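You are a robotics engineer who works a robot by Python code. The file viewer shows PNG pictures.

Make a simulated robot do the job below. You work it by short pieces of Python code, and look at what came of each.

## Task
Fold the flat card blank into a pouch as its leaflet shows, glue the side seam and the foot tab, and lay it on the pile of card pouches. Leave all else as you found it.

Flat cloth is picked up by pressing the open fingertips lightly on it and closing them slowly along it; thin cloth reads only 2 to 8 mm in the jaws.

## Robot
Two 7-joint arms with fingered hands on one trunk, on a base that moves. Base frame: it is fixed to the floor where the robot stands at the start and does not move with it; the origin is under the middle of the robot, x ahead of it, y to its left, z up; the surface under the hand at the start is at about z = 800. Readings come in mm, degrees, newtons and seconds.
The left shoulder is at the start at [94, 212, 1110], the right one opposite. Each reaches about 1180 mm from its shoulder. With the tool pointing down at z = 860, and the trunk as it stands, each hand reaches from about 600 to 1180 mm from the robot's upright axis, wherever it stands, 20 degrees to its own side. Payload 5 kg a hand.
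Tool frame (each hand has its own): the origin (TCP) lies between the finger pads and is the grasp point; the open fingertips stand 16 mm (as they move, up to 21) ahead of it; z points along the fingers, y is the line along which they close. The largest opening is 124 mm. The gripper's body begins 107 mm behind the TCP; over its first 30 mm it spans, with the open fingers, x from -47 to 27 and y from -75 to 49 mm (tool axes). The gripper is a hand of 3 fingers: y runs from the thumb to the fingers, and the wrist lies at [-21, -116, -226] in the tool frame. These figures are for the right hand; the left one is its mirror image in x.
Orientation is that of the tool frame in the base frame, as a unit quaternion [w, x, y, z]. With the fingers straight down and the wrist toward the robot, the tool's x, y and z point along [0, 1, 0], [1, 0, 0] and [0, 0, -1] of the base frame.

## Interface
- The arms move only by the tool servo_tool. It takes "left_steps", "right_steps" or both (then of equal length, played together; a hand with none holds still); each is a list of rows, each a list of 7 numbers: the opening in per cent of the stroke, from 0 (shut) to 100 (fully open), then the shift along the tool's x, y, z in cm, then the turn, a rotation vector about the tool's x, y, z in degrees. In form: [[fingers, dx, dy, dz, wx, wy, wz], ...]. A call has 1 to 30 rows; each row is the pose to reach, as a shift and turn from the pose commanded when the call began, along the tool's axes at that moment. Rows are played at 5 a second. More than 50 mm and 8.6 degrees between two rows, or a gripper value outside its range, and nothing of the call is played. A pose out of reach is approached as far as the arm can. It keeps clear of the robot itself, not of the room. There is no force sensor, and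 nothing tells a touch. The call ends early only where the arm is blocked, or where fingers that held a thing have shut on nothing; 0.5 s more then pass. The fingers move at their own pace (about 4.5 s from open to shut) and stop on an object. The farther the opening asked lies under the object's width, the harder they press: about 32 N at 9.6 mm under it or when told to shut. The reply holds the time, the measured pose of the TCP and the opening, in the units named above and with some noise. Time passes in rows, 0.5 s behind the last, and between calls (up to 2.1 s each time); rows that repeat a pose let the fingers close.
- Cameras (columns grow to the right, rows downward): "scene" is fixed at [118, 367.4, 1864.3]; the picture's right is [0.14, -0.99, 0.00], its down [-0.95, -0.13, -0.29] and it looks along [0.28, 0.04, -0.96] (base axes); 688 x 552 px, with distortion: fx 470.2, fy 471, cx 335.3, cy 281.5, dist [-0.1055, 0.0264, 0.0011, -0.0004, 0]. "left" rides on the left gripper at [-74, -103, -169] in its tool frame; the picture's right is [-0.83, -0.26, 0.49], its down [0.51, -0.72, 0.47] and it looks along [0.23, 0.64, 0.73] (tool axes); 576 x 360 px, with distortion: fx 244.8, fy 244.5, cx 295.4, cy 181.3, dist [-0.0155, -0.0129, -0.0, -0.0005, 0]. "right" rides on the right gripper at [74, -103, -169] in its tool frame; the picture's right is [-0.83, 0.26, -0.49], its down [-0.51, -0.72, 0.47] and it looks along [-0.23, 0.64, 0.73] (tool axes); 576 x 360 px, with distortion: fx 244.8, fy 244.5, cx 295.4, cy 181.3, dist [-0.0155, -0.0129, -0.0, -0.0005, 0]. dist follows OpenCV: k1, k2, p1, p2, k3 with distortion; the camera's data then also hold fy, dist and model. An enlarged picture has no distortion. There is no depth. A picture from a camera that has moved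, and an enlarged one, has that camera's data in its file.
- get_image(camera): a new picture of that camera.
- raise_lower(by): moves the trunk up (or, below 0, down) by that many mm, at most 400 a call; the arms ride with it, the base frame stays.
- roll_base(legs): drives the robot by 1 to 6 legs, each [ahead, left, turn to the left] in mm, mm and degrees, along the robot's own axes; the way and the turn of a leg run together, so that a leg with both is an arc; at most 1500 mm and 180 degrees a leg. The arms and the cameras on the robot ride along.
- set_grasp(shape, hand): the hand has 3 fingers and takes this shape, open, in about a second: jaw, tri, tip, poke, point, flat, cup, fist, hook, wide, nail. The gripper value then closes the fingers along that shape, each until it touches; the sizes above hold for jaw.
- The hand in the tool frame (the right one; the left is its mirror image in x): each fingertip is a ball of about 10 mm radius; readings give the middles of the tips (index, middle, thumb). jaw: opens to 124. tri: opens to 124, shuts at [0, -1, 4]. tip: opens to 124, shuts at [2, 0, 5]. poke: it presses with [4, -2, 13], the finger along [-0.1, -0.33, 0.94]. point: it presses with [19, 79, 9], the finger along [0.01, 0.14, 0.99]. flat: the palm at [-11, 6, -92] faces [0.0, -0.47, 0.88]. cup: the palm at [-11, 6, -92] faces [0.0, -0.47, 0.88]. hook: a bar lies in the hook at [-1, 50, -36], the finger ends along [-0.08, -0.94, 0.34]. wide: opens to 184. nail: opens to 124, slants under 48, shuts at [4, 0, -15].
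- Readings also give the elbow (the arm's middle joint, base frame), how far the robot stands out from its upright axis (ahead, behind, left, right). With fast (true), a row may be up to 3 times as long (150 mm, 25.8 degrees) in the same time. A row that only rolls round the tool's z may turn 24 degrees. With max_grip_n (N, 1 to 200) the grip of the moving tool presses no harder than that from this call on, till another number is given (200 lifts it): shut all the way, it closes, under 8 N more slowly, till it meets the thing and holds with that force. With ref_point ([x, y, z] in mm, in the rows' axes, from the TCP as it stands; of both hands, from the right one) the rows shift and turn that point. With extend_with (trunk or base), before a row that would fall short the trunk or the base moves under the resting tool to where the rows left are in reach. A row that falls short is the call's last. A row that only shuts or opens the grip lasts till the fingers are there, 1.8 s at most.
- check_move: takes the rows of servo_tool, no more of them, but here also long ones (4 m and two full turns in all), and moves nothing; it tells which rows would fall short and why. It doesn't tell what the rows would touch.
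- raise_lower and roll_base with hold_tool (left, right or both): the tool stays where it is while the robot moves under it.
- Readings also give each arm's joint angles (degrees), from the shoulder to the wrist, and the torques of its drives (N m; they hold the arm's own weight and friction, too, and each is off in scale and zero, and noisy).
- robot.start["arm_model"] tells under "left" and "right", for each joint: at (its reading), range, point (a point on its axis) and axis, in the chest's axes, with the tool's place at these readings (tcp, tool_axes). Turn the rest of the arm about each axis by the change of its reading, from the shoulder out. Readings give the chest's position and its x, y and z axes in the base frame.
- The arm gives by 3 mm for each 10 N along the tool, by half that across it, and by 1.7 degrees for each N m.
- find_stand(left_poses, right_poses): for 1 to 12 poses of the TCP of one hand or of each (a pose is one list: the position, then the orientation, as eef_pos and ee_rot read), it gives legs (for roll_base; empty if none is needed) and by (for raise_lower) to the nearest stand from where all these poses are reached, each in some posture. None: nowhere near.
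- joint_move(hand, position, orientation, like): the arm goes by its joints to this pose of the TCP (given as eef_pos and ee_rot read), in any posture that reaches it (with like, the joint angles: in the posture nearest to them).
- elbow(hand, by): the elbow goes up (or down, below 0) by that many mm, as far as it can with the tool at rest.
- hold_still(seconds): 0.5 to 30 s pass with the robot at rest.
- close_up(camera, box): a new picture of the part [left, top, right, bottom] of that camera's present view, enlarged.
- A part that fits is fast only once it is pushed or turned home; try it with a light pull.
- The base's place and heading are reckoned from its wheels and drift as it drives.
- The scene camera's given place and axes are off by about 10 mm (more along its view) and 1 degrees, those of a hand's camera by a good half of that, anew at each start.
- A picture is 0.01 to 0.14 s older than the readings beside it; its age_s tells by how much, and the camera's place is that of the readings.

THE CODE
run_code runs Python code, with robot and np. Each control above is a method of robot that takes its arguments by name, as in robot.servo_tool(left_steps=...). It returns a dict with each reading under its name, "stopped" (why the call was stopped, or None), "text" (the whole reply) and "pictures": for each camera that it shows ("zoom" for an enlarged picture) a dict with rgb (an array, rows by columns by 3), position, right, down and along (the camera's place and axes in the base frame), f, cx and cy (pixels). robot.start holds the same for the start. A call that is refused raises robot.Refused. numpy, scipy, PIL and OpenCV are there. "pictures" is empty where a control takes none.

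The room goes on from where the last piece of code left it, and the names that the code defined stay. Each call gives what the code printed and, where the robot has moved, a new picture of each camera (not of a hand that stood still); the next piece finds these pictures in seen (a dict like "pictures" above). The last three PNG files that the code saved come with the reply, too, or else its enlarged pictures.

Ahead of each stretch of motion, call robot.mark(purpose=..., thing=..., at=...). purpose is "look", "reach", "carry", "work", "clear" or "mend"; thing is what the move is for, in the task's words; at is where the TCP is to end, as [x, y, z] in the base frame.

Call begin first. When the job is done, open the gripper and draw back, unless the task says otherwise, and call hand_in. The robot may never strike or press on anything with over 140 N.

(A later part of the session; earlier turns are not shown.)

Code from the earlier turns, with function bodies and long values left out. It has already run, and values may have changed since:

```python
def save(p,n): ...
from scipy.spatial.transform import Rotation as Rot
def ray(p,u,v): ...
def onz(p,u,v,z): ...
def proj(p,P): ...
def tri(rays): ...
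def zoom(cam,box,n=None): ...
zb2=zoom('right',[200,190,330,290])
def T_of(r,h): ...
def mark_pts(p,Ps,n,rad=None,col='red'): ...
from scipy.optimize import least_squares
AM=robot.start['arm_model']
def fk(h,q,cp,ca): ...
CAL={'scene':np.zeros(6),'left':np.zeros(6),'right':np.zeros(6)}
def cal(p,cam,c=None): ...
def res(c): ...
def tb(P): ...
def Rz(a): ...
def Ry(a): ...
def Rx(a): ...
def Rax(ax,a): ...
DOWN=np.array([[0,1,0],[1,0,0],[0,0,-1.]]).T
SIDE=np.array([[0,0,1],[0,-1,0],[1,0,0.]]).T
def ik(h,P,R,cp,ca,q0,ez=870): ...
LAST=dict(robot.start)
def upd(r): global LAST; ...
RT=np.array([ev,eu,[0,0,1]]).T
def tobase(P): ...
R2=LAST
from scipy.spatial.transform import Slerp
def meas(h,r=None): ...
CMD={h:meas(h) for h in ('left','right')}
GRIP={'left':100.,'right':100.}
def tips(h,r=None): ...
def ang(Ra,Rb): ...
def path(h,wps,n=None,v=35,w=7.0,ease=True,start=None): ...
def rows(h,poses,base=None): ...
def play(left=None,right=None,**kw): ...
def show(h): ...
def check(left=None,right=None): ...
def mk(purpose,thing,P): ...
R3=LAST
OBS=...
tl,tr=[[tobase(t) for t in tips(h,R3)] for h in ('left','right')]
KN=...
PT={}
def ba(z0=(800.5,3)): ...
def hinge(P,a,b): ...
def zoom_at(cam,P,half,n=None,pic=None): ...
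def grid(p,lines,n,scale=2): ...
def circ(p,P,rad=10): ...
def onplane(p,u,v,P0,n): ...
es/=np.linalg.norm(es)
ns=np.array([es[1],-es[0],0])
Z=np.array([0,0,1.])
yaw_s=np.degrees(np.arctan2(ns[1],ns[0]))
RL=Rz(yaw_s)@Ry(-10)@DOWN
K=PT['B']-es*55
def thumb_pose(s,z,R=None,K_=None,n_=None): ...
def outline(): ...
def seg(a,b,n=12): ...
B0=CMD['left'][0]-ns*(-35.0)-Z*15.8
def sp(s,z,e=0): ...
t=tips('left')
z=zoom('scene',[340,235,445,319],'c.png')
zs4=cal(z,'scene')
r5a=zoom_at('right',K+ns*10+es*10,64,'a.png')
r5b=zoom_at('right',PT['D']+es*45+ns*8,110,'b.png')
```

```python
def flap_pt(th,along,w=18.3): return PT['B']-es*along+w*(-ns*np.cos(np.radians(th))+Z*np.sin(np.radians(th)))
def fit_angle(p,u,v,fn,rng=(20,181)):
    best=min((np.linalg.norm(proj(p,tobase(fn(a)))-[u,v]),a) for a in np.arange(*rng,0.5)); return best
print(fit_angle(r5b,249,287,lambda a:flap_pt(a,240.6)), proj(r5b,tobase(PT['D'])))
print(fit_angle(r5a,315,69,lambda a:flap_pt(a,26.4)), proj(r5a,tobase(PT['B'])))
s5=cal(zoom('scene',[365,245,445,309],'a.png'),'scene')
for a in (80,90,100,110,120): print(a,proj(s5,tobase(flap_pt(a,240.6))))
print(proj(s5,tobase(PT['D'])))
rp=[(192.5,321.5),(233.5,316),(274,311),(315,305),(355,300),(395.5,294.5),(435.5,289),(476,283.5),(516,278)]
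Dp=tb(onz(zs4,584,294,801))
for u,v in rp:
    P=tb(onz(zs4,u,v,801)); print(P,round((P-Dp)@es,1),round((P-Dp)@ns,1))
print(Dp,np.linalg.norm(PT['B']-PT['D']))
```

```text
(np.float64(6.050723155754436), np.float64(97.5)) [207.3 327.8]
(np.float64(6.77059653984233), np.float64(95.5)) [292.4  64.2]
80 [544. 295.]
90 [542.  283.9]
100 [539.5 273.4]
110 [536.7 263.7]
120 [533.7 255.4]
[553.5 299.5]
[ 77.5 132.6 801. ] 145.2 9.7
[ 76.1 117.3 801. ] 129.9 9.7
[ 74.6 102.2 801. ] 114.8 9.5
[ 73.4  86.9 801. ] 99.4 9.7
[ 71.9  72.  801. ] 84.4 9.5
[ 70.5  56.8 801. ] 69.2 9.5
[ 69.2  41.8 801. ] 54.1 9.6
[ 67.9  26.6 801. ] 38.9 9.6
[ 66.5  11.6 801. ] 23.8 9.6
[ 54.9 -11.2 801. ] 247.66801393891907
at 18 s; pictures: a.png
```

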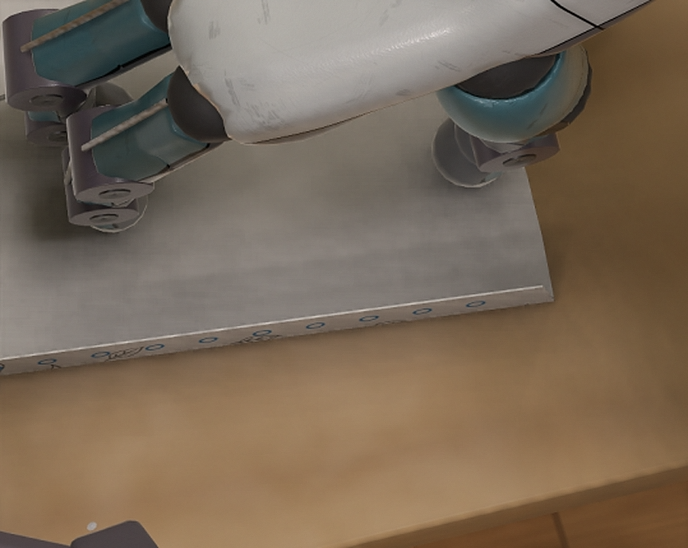

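```python
TH=np.array([-3.0,-33.3,-16.5])
RL2=Rz(yaw_s)@Rx(-30)@Ry(-10)@DOWN
print(RL2*100)
OFFL=np.array([-0.6,0.8,-0.6])
def sp2(s,z,along,R=RL2): return (PT['B']*[1,1,0]+Z*800-es*along+ns*s+Z*z-R@TH+OFFL,R,GRIP['left'])
pl=path('left',[sp2(-14,42,50),sp2(-15,23,62)],n=6)+[sp2(*x) for x in [(-7,21,62),(-1,17,62),(1,12,62),(1,7.5,61),(1,7,53),(1,7,41),(1,7,29),(1,7,20),(1,7,17)]]
pr=path('right',[([110,54,807.5],None,None)],n=4)
check(pl)
mk('work','side seam crease',pl[-1][0])
r=play(pl,pr)
t=tips('left'); print((t[2]-PT['B'])@ns,(t[2]-PT['B'])@es,t[2][2])
z=zoom_at('right',K+ns*10+es*20,80); grid(z,outline(),'a.png',1)
```

```text
[[  7.7  98.9  12.9]
 [ 86.3  -0.1 -50.6]
 [-50.   15.  -85.3]]
left 15 every row is in reach
left fingertips at the last pose, as now bent (base frame): [[464.0, 414.0, 816.0], [415.0, 432.0, 837.0], [403.0, 392.0, 807.0]]
left t 21.2 P [110.8 210.1 801.7] err [-0.7 -2.8  5.9] rot err 0.2 gap 45.2 tips [[-2.9, 31.7, -15.2], [13.4, -3.8, -56.2], [-3.9, -32.7, -15.9]] 
   q [70.5, 36.3, -31.1, 104.8, 44.9, -60.8, 45.8] tq [28.83, 14.0, 10.88, 7.11, -1.09, -0.28, -0.46] elbow [-376.5  570.2  807.7]
right t 21.2 P [109.9  53.6 816.4] err [-0.1 -0.4  8.9] rot err 0.6 gap 82.4 tips [[8.1, 49.2, 5.2], [-16.1, 50.1, 5.2], [0.3, -51.1, 4.0]] 
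   q [88.8, 20.5, -36.1, 81.8, 71.6, -88.6, -40.3] tq [36.23, -0.31, 11.99, 7.9, -0.03, -0.87, 0.23] elbow [-242.9 -269.9  865.8]
0.6175643297539205 -20.17998969469615 812.3843650555389
at 21 s; pictures: scene, left, a.png
```

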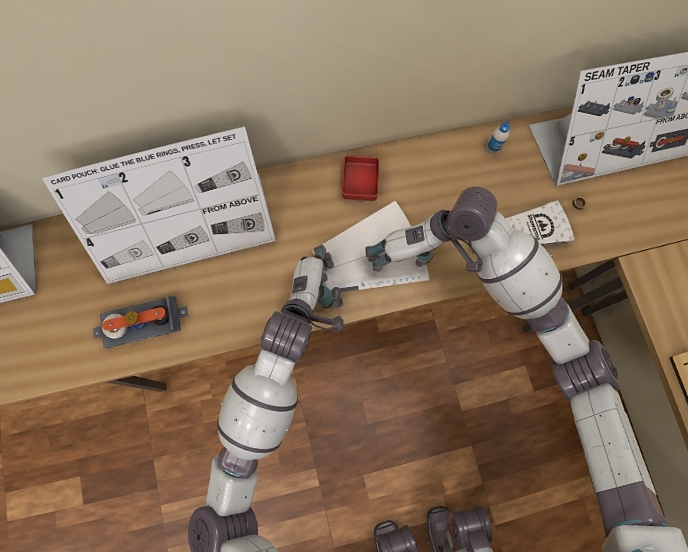

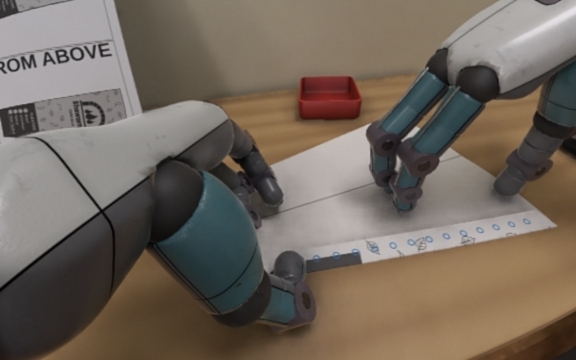

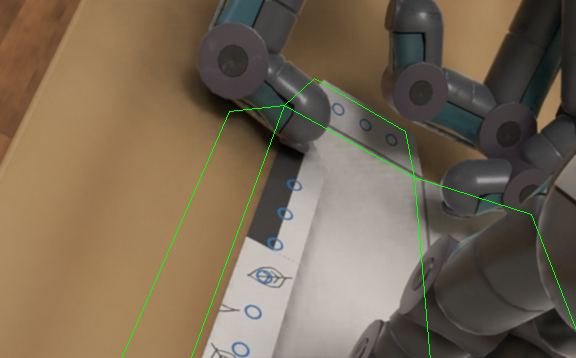

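```python
R6=LAST
s6=zoom('scene',[300,190,445,306],'a.png')
l6=zoom('left',[360,105,576,240],'b.png')
r6=zoom('right',[180,200,436,360],'c.png')
r6f=robot.get_image(camera='right')['pictures']['right']; l6f=seen['left']
print(tips('right'))
```

```text
[[110.6 103.5 811.4]
 [134.6 100.1 811.6]
 [100.7   3.4 812.1]]
at 21 s; pictures: a.png, b.png, c.png
```

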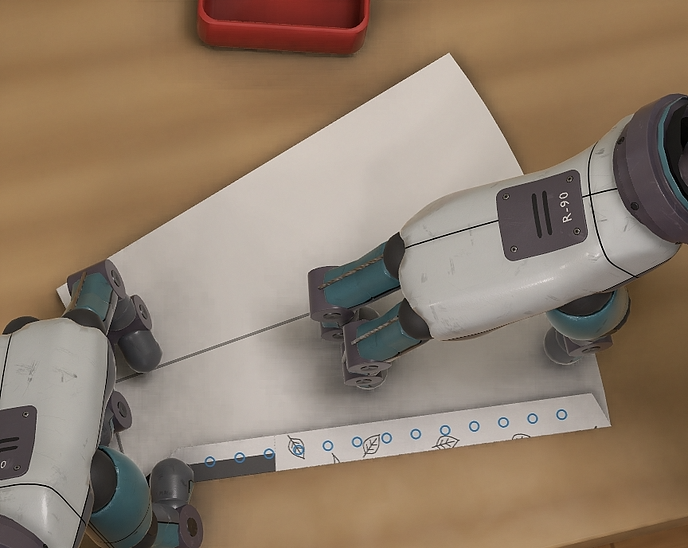

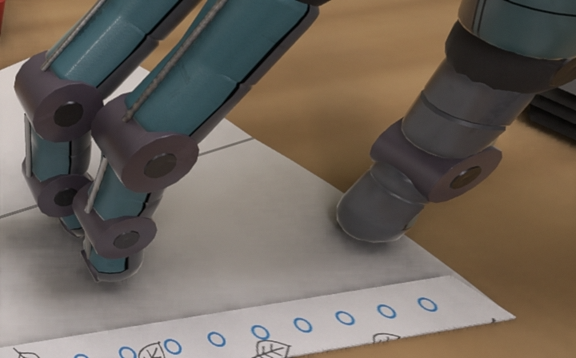

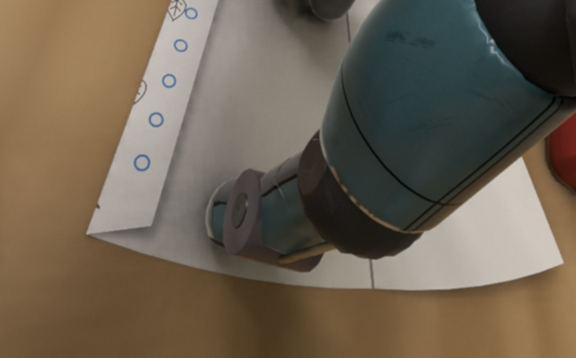

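```python
r6b=zoom('right',[225,65,385,165],'a.png')
ring_s=[(561.5,414.3),(532.5,418.5),(503.5,422.3),(474.3,426.3),(445.3,430),(415.5,434.3),(386.5,438),(357,441.8),(328,445.5),(298.5,449.5),(269,453.7),(239.5,457.5),(209.5,461.5)]
OBS+=[(s6,'scene',0,{'s%d'%i:uv for i,uv in enumerate(ring_s[:5])}),
(l6,'left',0,dict(D=(516,318),C=(252.5,138.5),s0=(427.5,304.5),s1=(386,311.5),s2=(344.7,318.3),s3=(302.7,325.3),s4=(260,332.3))),
(r6,'right',0,dict(D=(86,234.5),C=(372.5,288.5),E=(563.5,263),s0=(141.7,162.7),s1=(155.8,119.7),s2=(168.8,81),s3=(180.6,45.5),s4=(191.3,13)))]
KN=[k for k in KN if k[3] is not tl[2]]
ba((800.5,0.7))
print()
for p,c,old,d in OBS:
    if old: continue
    print(c,np.mean([tb(onz(cal(p,c),*uv,PT[k][2]))-PT[k] for k,uv in d.items()],0))
```

```text
scene [5.93, 2.98, -5.76, 0.04, 0.56, -0.29]
left [4.28, -0.37, 6.31, 0.38, -0.05, -0.55]
right [-7.91, 0.33, 2.22, -0.1, 0.71, -0.2]
drift [-2.1  0.3  0.1] zt 799.7407512905096 rms 0.7177682709121239 max 4.241758348361304
A [135.3 233.9 799.7]
B [ 78.3 233.1 799.7]
C [165.5 -10.3 799.8]
D [ 55.6 -11.5 799.8]
E [272.   14.4 808. ]
F1 [ 58.4 208.6 803.7]
F2 [ 38.8  -3.  803.8]
G [190.9 246.8 803.4]
N [ 355.8 -272.9  944. ]
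T1 [127.  251.4 804. ]
T2 [ 86.1 250.9 803.7]
r1 [118.7 242.7 801.8]
r2 [106.8 242.5 801.7]
r3 [ 94.8 242.4 801.7]
s0 [ 66.9  12.  801.6]
s1 [ 68.3  26.9 801.3]
s2 [ 69.8  41.8 801.3]
s3 [ 71.2  56.9 801.3]
s4 [ 72.7  71.8 801.4]
1.8 2.1 1.4 0.8 1.0 0.7 2.1 3.7 
scene [ 0.1  0.1 -0. ]
right [ 0. -0.  0.]
left [-0.  0.  0.]
right [ 0.4 -0.5  0. ]
right [-0.1 -0.   0. ]
right [-1.4 -0.2  0. ]
left [ 0.  -0.1  0. ]
left [0.1 0.1 0. ]
scene [ 0.1 -0.2  0. ]
scene [-0.1 -0.1 -0. ]
left [-0.3  0.3  0. ]
right [0.7 0.1 0. ]
at 21 s; pictures: a.png
```

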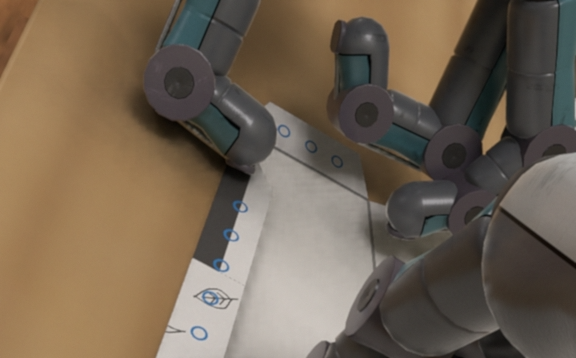

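```python
tr6=[tobase(t) for t in tips('right',R6)]
zr_t=zoom('right',[280,160,376,220]); mark_pts(zr_t,tr6,'a.png',10)
def ba(z0=(800.5,0.7),quiet=False):
    names=sorted({k for o in OBS for k in o[3]})
    x0=[]
    for k in names:
        if k in PT: x0+=list(tobase(PT[k]))
        else:
            o=[o for o in OBS if k in o[3]][0]; x0+=list(onz(cal(o[0],o[1]),*o[3][k],800))
    cams=['scene','left','right']
    G=[]; gi=[]
    for p,c,old,d in OBS:
        if c=='scene': gi.append(None); continue
        m=[i for i,g in enumerate(G) if np.linalg.norm(g-p['position'])<0.3]
        if not m: G.append(np.array(p['position'])); m=[len(G)-1]
        gi.append(m[0])
    n=22+3*len(names)
    def f(x):
        C={c:x[6*i:6*i+6] for i,c in enumerate(cams)}; dr=x[18:21]; zt=x[21]; X=dict(zip(names,x[22:n].reshape(-1,3))); N=x[n:].reshape(-1,6); out=[]
        for (p,c,old,d),g in zip(OBS,gi):
            q=cal(p,c,C[c]+(0 if g is None else N[g]))
            for k,uv in d.items():
                o,dd=ray(q,*uv); P=X[k]
                if old: P=Rz(dr[2])@P+[dr[0],dr[1],0]
                out+=list(np.cross(P-o,dd)/0.3)
        for (p,c,uv,P),sg in zip(KN,KS):
            o,dd=ray(cal(p,c,C[c]),*uv); out+=list(np.cross(P-o,dd)/sg)
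        for k in 'ABCD': out.append((X[k][2]-zt)/0.15)
        out.append((zt-z0[0])/z0[1])
        for c in cams: out+=list(C[c][:3]/(9 if c=='scene' else 3.5))+list(C[c][3:]/(0.7 if c=='scene' else 0.4))
        return np.r_[out,dr/[6,6,0.6],(N/[.7,.7,.7,.2,.2,.2]).ravel()]
    s=least_squares(f,np.r_[CAL['scene'],CAL['left'],CAL['right'],0,0,0,800,x0,np.zeros(6*len(G))])
    for i,c in enumerate(cams): CAL[c]=s.x[6*i:6*i+6]; print(c,np.round(CAL[c],2).tolist())
    print('drift',s.x[18:21],'zt',s.x[21],'rms',np.sqrt(np.mean(s.fun**2)),'max',np.abs(s.fun).max()); print(s.x[n:].reshape(-1,6))
    for k,P in zip(names,s.x[22:n].reshape(-1,3)): PT[k]=tb(P); print(k,PT[k],end='; ')
KS=[1.5,1.0,1.5,1.5,1.5,1.5,0.7,2.0]
ba()
```

```text
scene [7.6, 1.82, -12.11, -0.06, 0.39, -0.39]
left [3.1, -0.54, 5.3, 0.09, 0.02, -0.53]
right [-4.42, -1.16, 1.16, -0.1, 0.04, -0.21]
drift [-2.9  0.   0. ] zt 800.2895470288206 rms 0.34142023655866033 max 1.5282001823590008
[[ 0.1  0.1  0.1 -0.   0.  -0. ]
 [-0.1  0.1  0.  -0.  -0.1 -0. ]
 [-0.1 -0.1  0.1  0.1 -0.  -0.1]
 [ 0.2 -0.1  0.1  0.   0.1 -0. ]
 [-0.4 -0.3 -0.4  0.  -0.1 -0. ]
 [ 0.   0.  -0.  -0.   0.  -0. ]
 [ 0.2 -0.4  0.4  0.2 -0.  -0. ]
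 [-0.8 -0.1 -0.1  0.  -0.2  0. ]]
A [134.7 235.8 800.3]; B [ 77.6 234.8 800.3]; C [165.5  -9.2 800.3]; D [ 55.3 -10.9 800.3]; E [272.7  16.  807.4]; F1 [ 57.7 210.2 804.5]; F2 [ 38.5  -2.3 804.6]; G [190.2 248.9 804. ]; N [ 362.8 -278.5  935.6]; T1 [126.3 253.3 804.7]; T2 [ 85.3 252.8 804.5]; r1 [118.1 244.6 802.5]; r2 [106.1 244.4 802.4]; r3 [ 94.  244.2 802.4]; s0 [ 66.4  12.6 802.3]; s1 [ 67.8  27.7 802.1]; s2 [ 69.2  42.7 802.1]; s3 [ 70.6  57.8 802.1]; s4 [ 72.   72.8 802.3];
at 21 s; pictures: a.png
```

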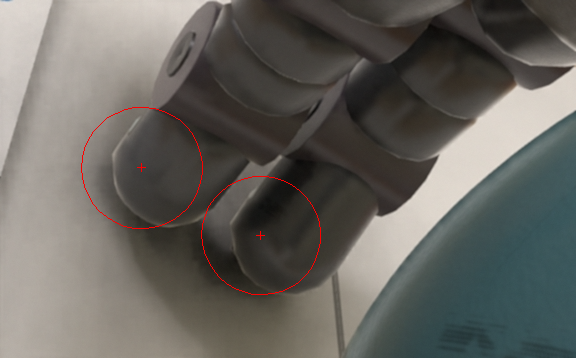

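```python
KN+=[(zr_t,'right',(171,169),tr6[0]),(zr_t,'right',(289,236),tr6[1])]; KS+=[0.8,0.8]
ba(); print()
RIX=np.array([8.1,49.2,5.2]); RS=Rz(90+yaw_s)@Rx(-4)@Ry(4)@DOWN
def rp(s,z,along): return (PT['D']*[1,1,0]+Z*800+es*along+ns*s+Z*z-RS@RIX,RS,GRIP['right'])
pr=path('right',[(CMD['right'][0]+[0,0,18],None,None),rp(8,24,165),rp(3.5,14,170)],n=7)+[rp(3.5,z,a) for z,a in [(8,169),(6,164),(6,150),(6,134),(6,118),(6,102),(6,86),(6,70),(6,54),(6,38),(6,22),(6,10),(6,6)]]
pl=[sp2(1,6,17),sp2(1,4.5,17)]
mk('work','side seam crease',pr[-1][0])
r=play(pl,pr)
t=tips('right'); print((t[0]-PT['D'])@ns,(t[0]-PT['D'])@es,t[0][2])
z=zoom_at('right',t[0],60); grid(z,outline(),'a.png',1)
z=cal(zoom('scene',[300,190,445,306]),'scene'); grid(z,outline(),'b.png',1)
```

```text
scene [7.43, 1.27, -11.92, -0.1, 0.41, -0.4]
left [3.13, -0.54, 5.37, 0.08, 0.03, -0.52]
right [-4.69, -0.7, 1.23, -0.1, 0.04, -0.2]
drift [-2.9  0.2  0. ] zt 800.1535706744415 rms 0.34256570053779867 max 1.534043501008026
[[ 0.1  0.1  0.2 -0.   0.  -0. ]
 [ 0.   0.   0.1 -0.  -0.   0. ]
 [-0.1 -0.1  0.1  0.1 -0.  -0.1]
 [ 0.2 -0.2  0.   0.1  0.1 -0.1]
 [-0.3 -0.3 -0.4  0.  -0.1 -0. ]
 [ 0.   0.  -0.  -0.   0.  -0. ]
 [ 0.2 -0.4  0.4  0.2  0.  -0. ]
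 [-0.7 -0.2 -0.1  0.  -0.2 -0. ]]
A [134.6 235.7 800.1]; B [ 77.6 234.7 800.2]; C [165.4  -9.3 800.1]; D [ 55.3 -11.1 800.2]; E [272.6  15.9 807.2]; F1 [ 57.6 210.1 804.4]; F2 [ 38.4  -2.5 804.5]; G [190.1 248.8 803.8]; N [ 360.1 -275.9  939.8]; T1 [126.2 253.2 804.5]; T2 [ 85.3 252.6 804.4]; r1 [118.  244.4 802.3]; r2 [106.  244.2 802.3]; r3 [ 94.  244.1 802.3]; s0 [ 66.4  12.5 802.1]; s1 [ 67.8  27.5 801.9]; s2 [ 69.2  42.5 801.9]; s3 [ 70.6  57.6 802. ]; s4 [ 72.   72.7 802.1]; 
left t 25.7 P [112.2 210.9 800.7] err [ 0.5 -1.7  7.4] rot err 0.2 gap 46.1 tips [[-2.9, 31.7, -15.2], [13.4, -3.8, -56.2], [-3.4, -33.8, -17.7]] 
   q [70.5, 36.3, -31.2, 104.6, 45.0, -60.8, 45.7] tq [26.95, 12.86, 9.78, 7.72, -0.82, -0.18, -0.51] elbow [-372.2  571.7  805.6]
right t 25.7 P [ 61.7 -52.3 820.5] err [-0.7  2.3  5.3] rot err 0.8 gap 79.1 tips [[9.4, 48.8, 4.6], [-16.1, 50.1, 5.2], [-0.3, -50.8, 2.9]] 
   q [84.6, 31.7, -33.6, 92.4, 76.1, -92.3, -45.8] tq [40.01, 6.73, 15.32, 7.92, -0.53, 0.06, 0.12] elbow [-287.5 -352.8  861.3]
1.0985283773814427 7.89529914575558 812.4327934672338
at 26 s; pictures: scene, right, a.png, b.png
```

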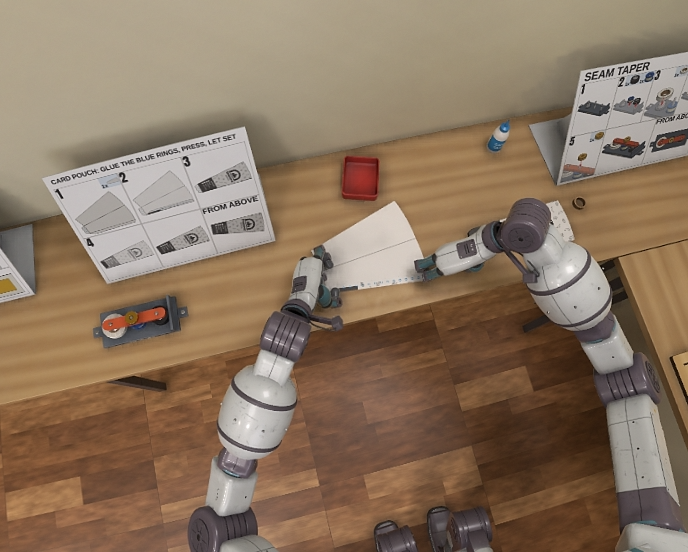

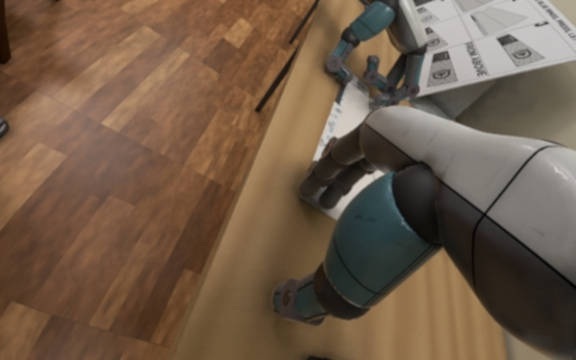

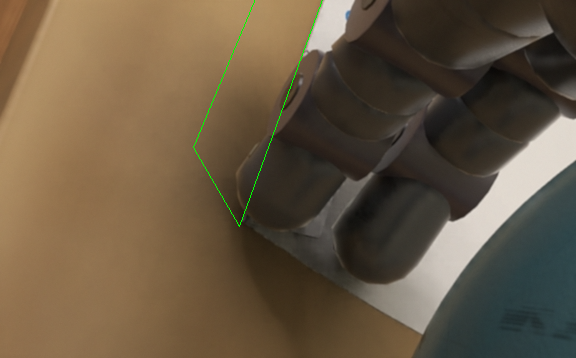

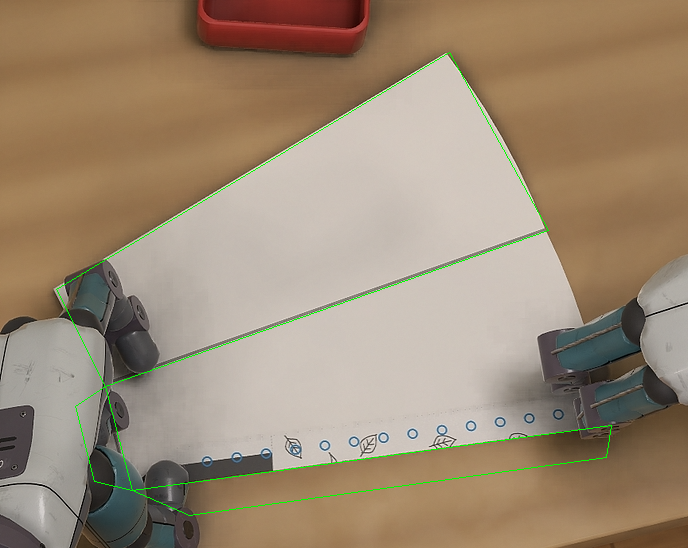

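```python
sb=cal(zoom('scene',[472,115,526,158]),'scene')
def ringpts(c,r,n=40,ax=Z):
    a=np.cross(ax,[0.3,0.5,0.1]); a/=np.linalg.norm(a); b=np.cross(ax,a)
    return [np.array(c)+r*(a*np.cos(t)+b*np.sin(t)) for t in np.linspace(0,2*np.pi,n)]
BC=np.array([368,-286,800.]); PROF=[(0,18),(12,18),(56,18),(72,18),(88,10),(100,10),(100,4),(122,1.5)]
def bottle_lines(c,ax=Z): return [(ringpts(c+ax*h,r,ax=ax),'lime') for h,r in PROF]
grid(sb,bottle_lines(BC),'a.png',1)
def oldcal(p,c):
    q=cal(p,c); q['position']=q['position']+[2.9,-0.2,0]; return q
grid(oldcal(zb2,'right'),bottle_lines(BC),'b.png',2)
save(robot.get_image(camera='left')['pictures']['left'],'c.png')
```

```text
at 26 s; pictures: a.png, b.png, c.png
```

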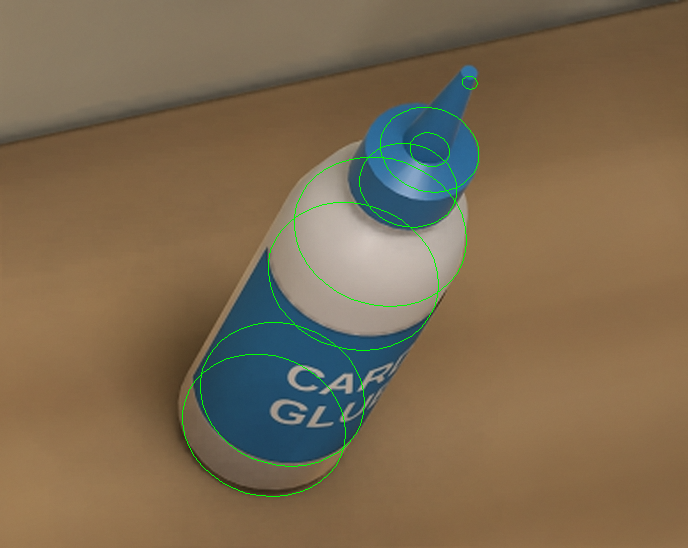

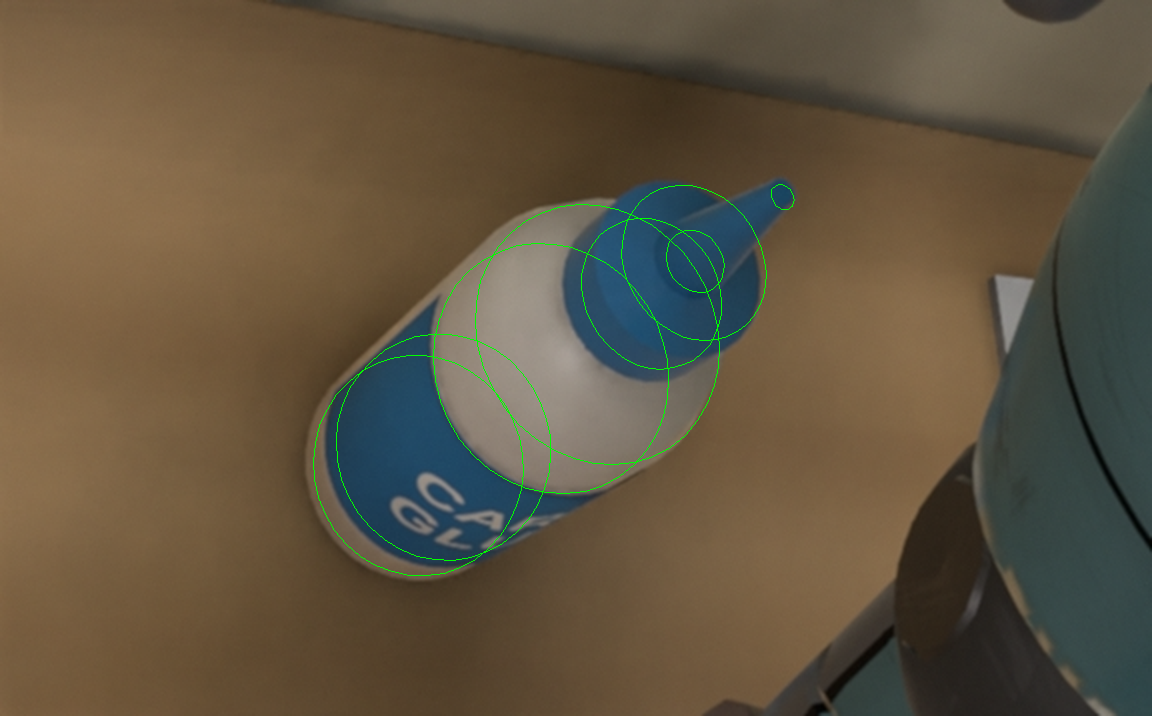

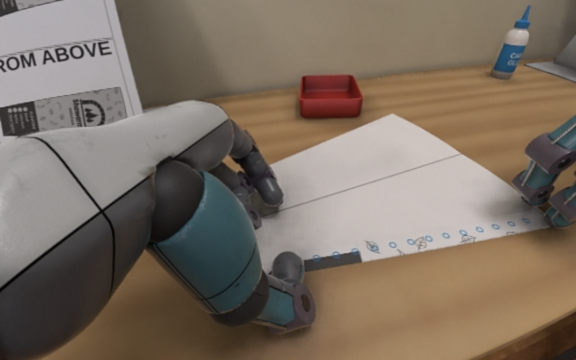

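```python
lb=cal(zoom('left',[432,0,576,90]),'left')
BC=np.array([369,-285.5,800.]); PROF=[(0,18.5),(11,18.5),(57,18.5),(72,18.5),(86,11.5),(96,11.5),(101,4.5),(123,1.6)]
grid(lb,bottle_lines(BC),'a.png',2)
```

```text
at 26 s; pictures: a.png
```

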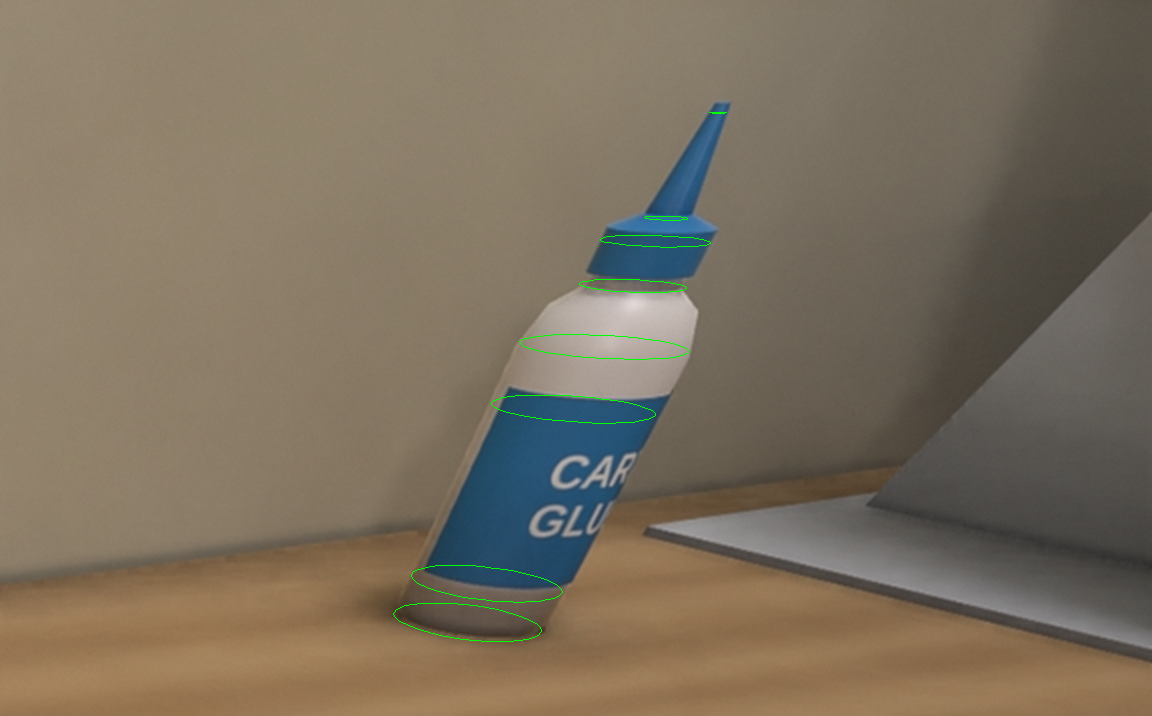

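```python
def fkt(h,q,r=None):
    r=LAST if r is None else r
    P,R,pts=fk(h,q,r['chest position'],r['chest axes']); return tb(P),RT.T@R,[tb(p) for p in pts]
def jac(h,q):
    P,R,_=fkt(h,q); J=np.zeros((6,7))
    for i in range(7):
        d=np.array(q,float); d[i]+=0.05; P2,R2,_=fkt(h,d)
        J[:3,i]=(P2-P)/0.05; J[3:,i]=Rot.from_matrix(R2@R.T).as_rotvec()*300/0.05
    return J,P,R
def sim(h,q,poses,W=np.ones(7)):
    q=np.array(q,float); out=[]
    for Pt,Rt,g in poses:
        for it in range(3):
            J,P,R=jac(h,q); e=np.r_[Pt-P,Rot.from_matrix(Rt@R.T).as_rotvec()*300]
            q=q+W*(np.linalg.pinv(J*W)@e)*(0.5 if it==0 else 1)
        out.append(q.copy())
    return out
for h,Ra,Rb in [('left',R2,R3),('right',R2,R3),('left',R3,R6),('right',R3,LAST)]:
    s0=meas(h,Ra)+(0,); pp=path(h,[meas(h,Rb)+(0,)],n=12,start=s0)
    q=sim(h,Ra[h+'_joint angles'],pp)[-1]; print(h,q,np.array(Rb[h+'_joint angles']),fkt(h,q)[2][3],fkt(h,Rb[h+'_joint angles'])[2][3])
z=cal(zoom('scene',[470,180,688,420]),'scene')
pts_=fkt('right',LAST['right_joint angles'])[2]; wv=pts_[4]-pts_[5]; wv/=np.linalg.norm(wv)
grid(z,[([p],'red') for p in pts_[3:]]+[(ringpts(pts_[5]+wv*d,r,ax=wv),'lime') for d,r in [(100,50),(140,70),(190,70),(240,50)]]+[(circ(z,pts_[5],55),'red'),(circ(z,pts_[3],65),'red')],'a.png',1)
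```

```text
left [  87.4   28.9  -43.4  108.9   29.5 -101.6   51.4] [  87.5   28.7  -43.4  109.1   29.4 -102.    51.4] [-272.7  511.   870.8] [-271.6  509.4  870.9]
right [ 92.4  20.9 -36.   82.   73.7 -91.3 -38.2] [ 92.2  20.7 -35.3  82.2  73.3 -91.9 -38.2] [-228.6 -272.9  892.7] [-229.1 -271.8  891.1]
left [ 68.9  34.4 -28.4 105.   43.9 -62.5  44. ] [ 70.5  36.3 -31.1 104.8  44.9 -60.8  45.8] [-378.3  557.3  794.5] [-374.6  569.2  807.7]
right [ 84.3  31.3 -33.   92.5  75.7 -92.7 -46. ] [ 84.6  31.7 -33.6  92.4  76.1 -92.3 -45.8] [-289.7 -353.8  862. ] [-289.6 -356.7  864.9]
at 26 s; pictures: a.png
```

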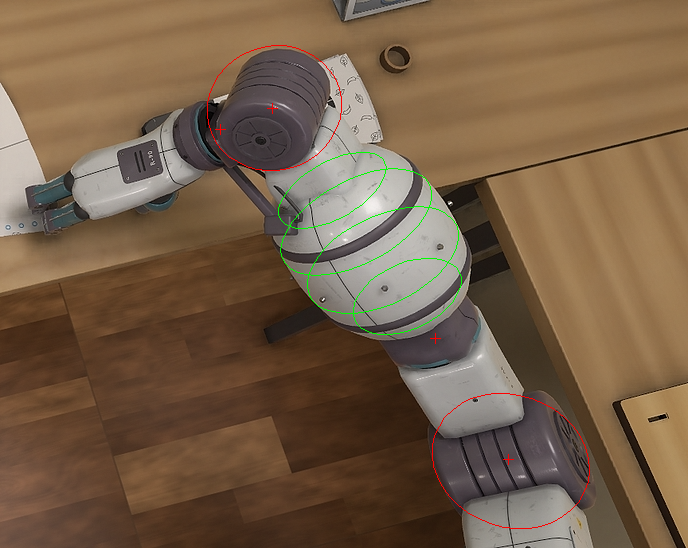

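```python
print(tb(onz(z,483,178,800)),tb(onz(z,660,510,800)),tb(onz(z,614,403,800)),tb(onz(z,392,62,800)))
BOXES={'table':([0,-2000,765],[445,2000,800]),'table2':([-2000,-2000,765],[0,-505,800]),'box':([-700,-900,800],[-255,-535,830]),'wall':([445,-2000,0],[900,2000,3000]),
 'leaf2':([145,-830,800],[420,-412,1100]),'leaf1':([228,330,800],[410,740,1090]),'pile':([60,-400,800],[180,-133,815]),'tray':([283,40,800],[390,148,830])}
def dbox(P,b): return np.linalg.norm(np.maximum(0,np.maximum(np.array(b[0])-P,P-np.array(b[1]))))
def spheres(h,q):
    P,R,p=fkt(h,q); wv=p[4]-p[5]; wv/=np.linalg.norm(wv); m=np.array([1 if h=='right' else -1,1,1])
    S={'elbow':(p[3],70),'wrist':(p[5],57),'f1':(p[5]+wv*100,55),'f2':(p[5]+wv*165,78),'f3':(p[5]+wv*215,78),'f4':(p[4],55)}
    for k,(c,r) in {'cam':([74,-106,-176],18),'brk':([35,-95,-175],15),'flange':([-20,-75,-172],40),'palm1':([-12,-30,-135],38),'palm2':([-8,15,-110],38),'knuck':([-4,50,-65],30),'thb':([0,-50,-85],28)}.items(): S[k]=(P+R@(np.array(c)*m),r)
    return S
def clear(h,qs,qo=None,every=1):
    o='left' if h=='right' else 'right'
    for i,q in enumerate(qs):
        if i%every and i!=len(qs)-1: continue
        S=spheres(h,q); So=spheres(o,LAST[o+'_joint angles'] if qo is None else qo[min(i,len(qo)-1)])
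        a=min((dbox(c,b)-r,k,n) for k,(c,r) in S.items() for n,b in BOXES.items())
        b=min((np.linalg.norm(c-c2)-r-r2,k,k2) for k,(c,r) in S.items() for k2,(c2,r2) in So.items())
        print(i,q.round(0),'elb',S['elbow'][0].round(0),'%.0f %s-%s'%a,'| %.0f %s-%s'%b)
RG=Rz(8)@Ry(20)@SIDE; PG=BC+Z*47+RG[:,2]*0
appr=Rz(8)@np.array([1,0,0.])
pr=path('right',[(CMD['right'][0]+[3,-3,30],None,75),([170,-200,915],Rz(40)@Ry(50)@Rx(-40)@SIDE,75),(PG-appr*70+Z*25,RG,70)])+[(PG,RG,70)]
qs=sim('right',LAST['right_joint angles'],pr); clear('right',qs,every=2)
```

```text
[   3.4 -499.1  800. ] [-378.5 -531.7  800. ] [-265.8 -533.4  800. ] [ 162.9 -452.6  800. ]
0 [ 85.  32. -34.  92.  76. -93. -45.] elb [-287. -356.  869.] 57 knuck-table | 197 knuck-thb
2 [ 86.  32. -32.  93.  76. -92. -41.] elb [-287. -361.  873.] 86 knuck-table | 210 knuck-thb
4 [ 82.  34. -27.  96.  75. -86. -32.] elb [-306. -375.  860.] 74 elbow-table2 | 234 knuck-knuck
6 [ 79.  35. -22.  99.  72. -80. -22.] elb [-327. -386.  846.] 58 elbow-table2 | 264 knuck-knuck
8 [ 75.  36. -17. 101.  68. -75. -12.] elb [-347. -393.  832.] 46 elbow-table2 | 299 knuck-knuck
10 [ 71.  36. -13. 103.  62. -70.  -2.] elb [-365. -395.  816.] 42 elbow-table2 | 337 knuck-knuck
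12 [ 68.  34.  -9. 104.  54. -66.   9.] elb [-379. -388.  799.] 47 elbow-table2 | 375 knuck-knuck
14 [ 66.  32.  -6. 105.  44. -64.  21.] elb [-387. -371.  779.] 64 elbow-table2 | 386 cam-cam
16 [ 64.  28.  -3. 106.  33. -63.  33.] elb [-387. -342.  759.] 93 elbow-table2 | 385 cam-cam
18 [ 63.  22.   1. 105.  22. -61.  42.] elb [-388. -301.  736.] 99 palm2-leaf2 | 389 cam-cam
20 [ 63.  15.   5. 103.  11. -57.  51.] elb [-382. -248.  720.] 80 palm2-leaf2 | 395 cam-cam
22 [ 64.   7.   9. 100.  -1. -54.  60.] elb [-368. -189.  714.] 64 knuck-leaf2 | 395 f2-cam
24 [ 67.  -0.  14.  95. -14. -50.  70.] elb [-348. -127.  723.] 44 f2-table | 358 f2-cam
26 [ 71.  -8.  20.  88. -29. -45.  83.] elb [-320.  -72.  748.] 15 f2-table | 321 f3-cam
28 [ 79.  -8.  24.  70. -41. -36.  95.] elb [-272.  -67.  795.] -25 f2-table | 294 f3-thb
at 26 s; pictures: none, as the robot has not moved
```

```python
def ikt(h,P,R,q0,ez=890):
    rg=np.array(AM[h]['range'])
    def f(q):
        p,r,pts=fkt(h,q)
        return np.r_[p-P,Rot.from_matrix(r@R.T).as_rotvec()*400,(pts[3][2]-ez)*0.05]
    s=least_squares(f,np.clip(q0,rg[:,0]+1,rg[:,1]-1),bounds=(rg[:,0],rg[:,1])); return s.x
for psi in (0,10,20):
  for al in (16,22):
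    q=ikt('right',BC+Z*47,Rz(psi)@Ry(al)@SIDE,[86,29,-48,73,-16,-60,150],900); print(psi,al,end=' '); clear('right',[q])
RG=Rz(5)@Ry(18)@SIDE; PG=BC+Z*47; appr=Rz(5)@np.array([1,0,0.])
Pup=CMD['right'][0]+[5,-10,75]
q0=sim('right',LAST['right_joint angles'],path('right',[(Pup,None,None)]))[-1]
Ppre=PG-appr*85+Z*35
q1=ikt('right',Ppre,RG,[86,29,-48,73,-16,-60,150],905)
qs=[q0+(q1-q0)*s for s in np.linspace(0,1,9)]; clear('right',qs)
print(np.array([fkt('right',q)[0] for q in qs]))
q2=sim('right',q1,path('right',[(PG,RG,60)],start=(Ppre,RG,60))); clear('right',q2)
RI=Rz(0)@Rx(-165)@SIDE
pp=path('right',[(PG+Z*50,RG,None),([230,-200,930],Rz(5)@Ry(12)@Rx(-50)@SIDE,None),([120,-60,925],Rz(3)@Ry(5)@Rx(-120)@SIDE,None),([90,0,890],RI,None)],start=(PG,RG,30))
q3=sim('right',q2[-1],pp); clear('right',q3,every=3); print(RI)
```

```text
0 16 0 [ 92.  31. -58.  67. -16. -66. 164.] elb [-260. -346.  900.] 8 f2-table | 330 wrist-knuck
0 22 0 [ 92.  31. -54.  67. -12. -68. 155.] elb [-257. -341.  900.] 22 f2-table | 332 wrist-knuck
10 16 0 [ 91.  36. -57.  70. -13. -56. 160.] elb [-281. -377.  900.] 10 f2-table | 371 wrist-knuck
10 22 0 [ 91.  35. -53.  70.  -8. -58. 150.] elb [-277. -372.  900.] 23 f2-table | 372 wrist-knuck
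20 16 0 [ 89.  39. -54.  71. -10. -43. 155.] elb [-298. -399.  900.] 14 f2-table | 414 wrist-knuck
20 22 0 [ 89.  38. -51.  71.  -2. -47. 143.] elb [-294. -394.  900.] 26 f2-table | 414 wrist-knuck
0 [ 90.  32. -33.  92.  79. -97. -43.] elb [-267. -356.  900.] 109 elbow-table2 | 215 knuck-cam
1 [ 90.  33. -35.  91.  68. -94. -18.] elb [-273. -366.  900.] 87 knuck-table | 232 knuck-knuck
2 [ 90.  35. -38.  91.  57. -91.   7.] elb [-279. -375.  900.] 59 knuck-table | 271 knuck-knuck
3 [ 89.  36. -41.  90.  46. -88.  32.] elb [-286. -384.  900.] 35 knuck-pile | 283 cam-cam
4 [ 89.  37. -44.  90.  35. -84.  57.] elb [-293. -394.  901.] 39 knuck-table | 307 cam-cam
5 [ 89.  39. -47.  90.  24. -81.  83.] elb [-300. -403.  902.] 43 thb-pile | 327 cam-knuck
6 [ 88.  40. -50.  89.  13. -78. 108.] elb [-307. -412.  903.] 44 thb-pile | 350 wrist-cam
7 [ 88.  42. -53.  89.   2. -75. 133.] elb [-314. -421.  904.] 55 thb-pile | 356 wrist-cam
8 [ 88.  43. -56.  88.  -9. -71. 158.] elb [-322. -429.  905.] 34 knuck-leaf2 | 365 wrist-cam
[[  67.4  -64.6  890.2]
 [  87.5  -86.4  860.8]
 [ 114.3 -108.1  835.8]
 [ 148.  -133.3  816.8]
 [ 186.  -164.2  806.9]
 [ 223.2 -199.9  809. ]
 [ 254.4 -236.4  824.1]
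 [ 275.5 -268.8  850.1]
 [ 284.3 -292.9  882. ]]
0 [ 88.  42. -56.  86. -10. -70. 158.] elb [-314. -420.  904.] 35 knuck-leaf2 | 367 wrist-cam
1 [ 90.  39. -56.  79. -11. -67. 159.] elb [-296. -399.  902.] 34 f2-table | 359 wrist-knuck
2 [ 91.  35. -57.  73. -12. -64. 159.] elb [-278. -375.  902.] 20 f2-table | 353 wrist-knuck
3 [ 92.  34. -57.  69. -13. -62. 159.] elb [-269. -363.  903.] 15 f2-table | 351 wrist-knuck
0 [ 93.  34. -57.  70. -11. -63. 158.] elb [-267. -367.  910.] 30 f2-table | 353 wrist-knuck
3 [ 94.  38. -61.  77. -18. -64. 154.] elb [-279. -393.  924.] 47 f2-table | 353 wrist-knuck
6 [ 92.  45. -67.  91. -32. -68. 149.] elb [-317. -437.  925.] 33 wrist-pile | 337 cam-knuck
9 [ 91.  49. -73.  99. -45. -69. 142.] elb [-342. -464.  933.] 19 wrist-table | 293 cam-cam
12 [ 92.  52. -79. 104. -56. -68. 131.] elb [-350. -476.  943.] 22 wrist-table | 276 cam-thb
15 [ 95.  53. -85. 107. -65. -64. 118.] elb [-354. -485.  956.] 41 cam-table | 274 cam-thb
18 [ 98.  55. -89. 110. -70. -57. 105.] elb [-355. -493.  974.] 47 cam-table | 254 knuck-cam
21 [102.  56. -93. 113. -70. -49.  87.] elb [-351. -496.  992.] 58 cam-table | 203 knuck-cam
24 [106.  55. -98. 116. -64. -42.  65.] elb [-341. -494. 1009.] 53 thb-table | 166 knuck-cam
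26 [ 109.   54. -101.  117.  -58.  -40.   52.] elb [-332. -489. 1021.] 49 thb-table | 154 knuck-thb
[[ 0.   0.   1. ]
 [ 0.3  1.   0. ]
 [-1.   0.3  0. ]]
at 26 s; pictures: none, as the robot has not moved
```

```python
RG=Rz(8)@Ry(19)@SIDE; PG=BC+Z*47; appr=Rz(8)@np.array([1,0,0.]); Ppre=PG-appr*80+Z*28
Pup=CMD['right'][0]+[3,-5,35]
q0=sim('right',LAST['right_joint angles'],path('right',[(Pup,None,None)]))[-1]
def slerp(Ra,Rb,s): return Slerp([0,1],Rot.from_matrix([Ra,Rb]))(s).as_matrix()
RA=np.array([0,0.602,0.799])
print(ang(RS,RG))
W_go=[([150,-150,895],slerp(RS,RG,0.4),62),([235,-265,895],slerp(RS,RG,0.8),60),(Ppre,RG,60)]
for ez in (1040,):
    qe=ikt('right',Pup,RS,q0,ez); clear('right',[qe])
    pp=path('right',W_go,start=(Pup,RS,65))+path('right',[(PG,RG,60)],start=(Ppre,RG,60))
    q2=sim('right',qe,pp); clear('right',q2,every=3)
RI=Rz(10)@Rx(-160)@SIDE
def inv_R(s):
    tot=-168
    Rend=RI@Rax(RA,-tot)
    return slerp(RG,Rend,s)@Rax(RA,tot*s)
print(ang(RG,RI@Rax(RA,168)))
W_inv=[(PG+Z*45-appr*10,RG,None),([300,-255,925],inv_R(0.12),None),([230,-200,930],inv_R(0.35),None),([165,-135,925],inv_R(0.6),None),([115,-60,920],inv_R(0.82),None),([92,-10,895],RI,None)]
pp=path('right',W_inv,start=(PG,RG,30)); print(len(pp))
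q3=sim('right',q2[-1],pp); clear('right',q3,every=3)
pp=path('right',[([92,-10,872],RI,None),([108,170,872],RI,None)],start=pp[-1]); clear('right',sim('right',q3[-1],pp),every=2)
print(RI@RG.T@Z)
```

```text
171.8068569650096
0 [112.  46. -74.  92. 100. -69. -44.] elb [-277. -442. 1040.] 82 knuck-table | 205 knuck-thb
0 [111.  47. -73.  92. 101. -67. -43.] elb [-283. -448. 1038.] 87 knuck-table | 213 knuck-thb
3 [107.  52. -69.  93. 103. -55. -33.] elb [-319. -480. 1027.] 105 thb-pile | 256 knuck-knuck
6 [103.  57. -67.  95. 103. -41. -21.] elb [-355. -506. 1019.] 106 thb-pile | 307 knuck-knuck
9 [100.  61. -68.  97.  95. -25.  -1.] elb [-385. -526. 1016.] 99 thb-pile | 361 knuck-knuck
12 [ 93.  63. -63.  99.  59. -16.  45.] elb [-407. -533.  995.] 87 thb-pile | 414 knuck-knuck
15 [ 72.  55. -36. 100.  28. -25.  75.] elb [-427. -502.  896.] 4 elbow-box | 421 cam-cam
18 [ 63.  42. -20.  99.  10. -36.  89.] elb [-425. -436.  810.] 0 elbow-table2 | 425 cam-cam
21 [ 63.  28. -11.  96.  -6. -47. 100.] elb [-397. -344.  754.] 39 knuck-leaf2 | 424 wrist-cam
24 [ 67.  16.  -5.  89. -23. -55. 113.] elb [-354. -249.  739.] 28 knuck-leaf2 | 387 wrist-cam
27 [ 72.  13.  -5.  79. -29. -52. 118.] elb [-319. -223.  759.] -8 f2-table | 373 wrist-knuck
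29 [ 76.  11.  -6.  70. -32. -48. 122.] elb [-292. -210.  781.] -30 f2-table | 361 f2-thb
80.70121714041605
28
0 [ 76.  11.  -6.  72. -30. -50. 120.] elb [-289. -212.  784.] -17 f2-table | 362 f2-thb
3 [ 73.  18. -10.  86. -17. -55. 102.] elb [-316. -266.  777.] 33 f2-table | 383 wrist-cam
6 [ 70.  27. -16.  96.  -7. -53.  88.] elb [-352. -334.  781.] 69 f2-table | 379 cam-cam
9 [ 70.  37. -24. 101.   1. -49.  76.] elb [-375. -398.  812.] 37 elbow-table2 | 349 cam-cam
12 [ 70.  44. -30. 106.   3. -41.  66.] elb [-395. -443.  840.] 4 elbow-table2 | 325 cam-cam
15 [ 72.  50. -37. 109.   2. -33.  56.] elb [-408. -476.  872.] 2 elbow-box | 319 cam-cam
18 [ 73.  53. -43. 113.  -5. -26.  47.] elb [-417. -489.  885.] 1 elbow-box | 314 palm2-cam
21 [ 73.  53. -46. 115. -15. -19.  38.] elb [-420. -492.  886.] 1 elbow-box | 248 knuck-cam
24 [ 68.  50. -44. 115. -30. -10.  30.] elb [-429. -476.  854.] -8 elbow-table2 | 198 knuck-cam
27 [ 61.  45. -38. 113. -42.   2.  21.] elb [-446. -444.  805.] -9 elbow-table2 | 175 knuck-cam
0 [ 58.  43. -35. 111. -44.   4.  19.] elb [-456. -431.  786.] 4 elbow-table2 | 176 knuck-thb
2 [ 60.  41. -38. 111. -44.   2.  19.] elb [-444. -421.  784.] 14 elbow-table2 | 153 knuck-thb
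4 [ 67.  37. -48. 110. -45.  -6.  18.] elb [-398. -390.  787.] 27 thb-table | 80 knuck-thb
6 [ 73.  30. -56. 106. -44. -12.  16.] elb [-350. -339.  786.] 27 thb-table | 0 knuck-thb
[-0.4  0.3 -0.9]
at 26 s; pictures: none, as the robot has not moved
```

```python
RG=Rz(8)@Ry(19)@SIDE; PG=BC+Z*47; appr=Rz(8)@np.array([1,0,0.])
W_up=[(CMD['right'][0]+[2,-3,35],None,62),([110,-95,950],Rz(55)@Ry(-12)@DOWN,60)]
pu=path('right',W_up); qu=sim('right',LAST['right_joint angles'],pu); clear('right',qu,every=2)
Ppre=PG-appr*100+Z*85
q1=ikt('right',Ppre,RG,[86,29,-48,73,-16,-60,150],935)
qs=[qu[-1]+(q1-qu[-1])*s for s in np.linspace(0,1,9)]; clear('right',qs,every=2)
for q in qs:
    P,R,_=fkt('right',q); print(P,min((P+R@np.array(c))[2] for c in [[0,-60,10],[0,-80,-35],[-25,60,10],[-25,85,-35]]).round())
pp=path('right',[(PG-appr*55+Z*22,RG,60),(PG,RG,60)],start=(Ppre,RG,60))
q2=sim('right',q1,pp); clear('right',q2,every=2)
RI=Rz(15)@Rx(-160)@SIDE
W_inv=[(PG+Z*50-appr*10,RG,None),([290,-250,950],Rz(8)@Ry(16)@Rx(-25)@SIDE,None),([200,-170,965],Rz(10)@Ry(10)@Rx(-75)@SIDE,None),([125,-80,945],Rz(13)@Ry(4)@Rx(-125)@SIDE,None),([92,-10,895],RI,None)]
pp=path('right',W_inv,start=(PG,RG,30)); print(len(pp))
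q3=sim('right',q2[-1],pp); clear('right',q3,every=3)
pp=path('right',[([92,-10,872],RI,None),([108,170,872],RI,None)],start=pp[-1]); clear('right',sim('right',q3[-1],pp),every=1)
```

```text
0 [ 86.  32. -34.  92.  76. -94. -45.] elb [-284. -356.  872.] 65 knuck-table | 199 knuck-thb
2 [ 87.  33. -30.  94.  77. -92. -37.] elb [-283. -365.  883.] 93 elbow-table2 | 225 knuck-cam
4 [ 87.  34. -25.  95.  75. -88. -27.] elb [-288. -374.  885.] 86 elbow-table2 | 260 knuck-cam
6 [ 86.  34. -22.  95.  73. -84. -21.] elb [-292. -378.  883.] 82 elbow-table2 | 295 knuck-knuck
0 [ 86.  34. -22.  95.  73. -84. -21.] elb [-292. -378.  883.] 82 elbow-table2 | 295 knuck-knuck
2 [ 87.  37. -30.  95.  54. -81.  23.] elb [-300. -399.  897.] 74 elbow-table2 | 337 cam-cam
4 [ 88.  41. -39.  94.  35. -78.  67.] elb [-309. -418.  910.] 70 elbow-table2 | 351 cam-cam
6 [ 89.  44. -47.  94.  16. -75. 110.] elb [-319. -438.  922.] 64 elbow-box | 376 wrist-cam
8 [ 91.  48. -56.  94.  -3. -71. 154.] elb [-332. -457.  935.] 24 knuck-leaf2 | 379 wrist-cam
[110. -95. 950.] 928.0
[ 128.8 -110.   925.1] 909.0
[ 151.8 -128.4  904.9] 892.0
[ 178.1 -151.5  890.3] 876.0
[ 205.5 -179.4  882.7] 868.0
[ 231.  -211.   883.5] 868.0
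[ 251.6 -243.6  893. ] 876.0
[ 265.  -274.1  910. ] 888.0
[ 270.  -299.4  932. ] 905.0
0 [ 90.  47. -56.  92.  -4. -70. 155.] elb [-329. -451.  928.] 25 knuck-leaf2 | 379 wrist-cam
2 [ 90.  41. -58.  81.  -8. -65. 157.] elb [-305. -416.  911.] 31 knuck-leaf2 | 376 wrist-knuck
4 [ 93.  35. -59.  70. -10. -59. 158.] elb [-273. -375.  910.] 20 f2-table | 363 wrist-knuck
26
0 [ 93.  36. -58.  72.  -8. -60. 156.] elb [-273. -380.  917.] 35 f2-table | 366 wrist-knuck
3 [ 94.  43. -61.  84. -14. -64. 151.] elb [-298. -424.  936.] 54 knuck-leaf2 | 368 wrist-cam
6 [ 93.  48. -67.  95. -28. -64. 147.] elb [-328. -457.  943.] 66 wrist-pile | 346 cam-cam
9 [ 93.  52. -72.  99. -43. -62. 142.] elb [-348. -479.  953.] 50 wrist-table | 315 cam-cam
12 [ 94.  55. -77. 102. -58. -57. 137.] elb [-363. -496.  966.] 40 wrist-table | 310 cam-cam
15 [ 96.  58. -82. 105. -72. -53. 131.] elb [-374. -507.  978.] 41 wrist-table | 321 cam-cam
18 [ 99.  59. -86. 107. -84. -46. 123.] elb [-379. -516.  992.] 45 cam-table | 294 knuck-cam
21 [101.  60. -90. 109. -93. -39. 113.] elb [-377. -517. 1004.] 42 cam-table | 235 knuck-cam
24 [103.  58. -93. 110. -98. -30.  99.] elb [-366. -511. 1006.] 41 cam-table | 187 knuck-cam
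25 [103.  58. -93. 110. -98. -28.  96.] elb [-363. -509. 1006.] 41 cam-table | 181 knuck-cam
0 [ 102.   57.  -94.  109. -100.  -30.   96.] elb [-361. -505.  998.] 30 thb-table | 182 knuck-thb
1 [102.  57. -94. 109. -99. -30.  96.] elb [-358. -502.  995.] 27 thb-table | 177 knuck-thb
2 [101.  55. -93. 109. -96. -29.  92.] elb [-349. -493.  988.] 27 thb-table | 159 knuck-thb
3 [100.  52. -92. 108. -92. -28.  86.] elb [-333. -477.  977.] 27 thb-table | 129 knuck-thb
4 [ 99.  48. -90. 108. -85. -27.  79.] elb [-311. -451.  962.] 27 thb-table | 87 knuck-thb
5 [ 99.  42. -90. 106. -77. -28.  70.] elb [-284. -414.  947.] 27 thb-table | 35 knuck-thb
6 [100.  38. -90. 105. -73. -28.  66.] elb [-268. -391.  942.] 25 cam-table | 7 knuck-thb
at 26 s; pictures: none, as the robot has not moved
```

```python
z=cal(zoom('scene',[600,335,688,470],'a.png'),'scene'); print(z['rgb'].shape)
```

```text
(548, 688, 3)
at 26 s; pictures: a.png
```

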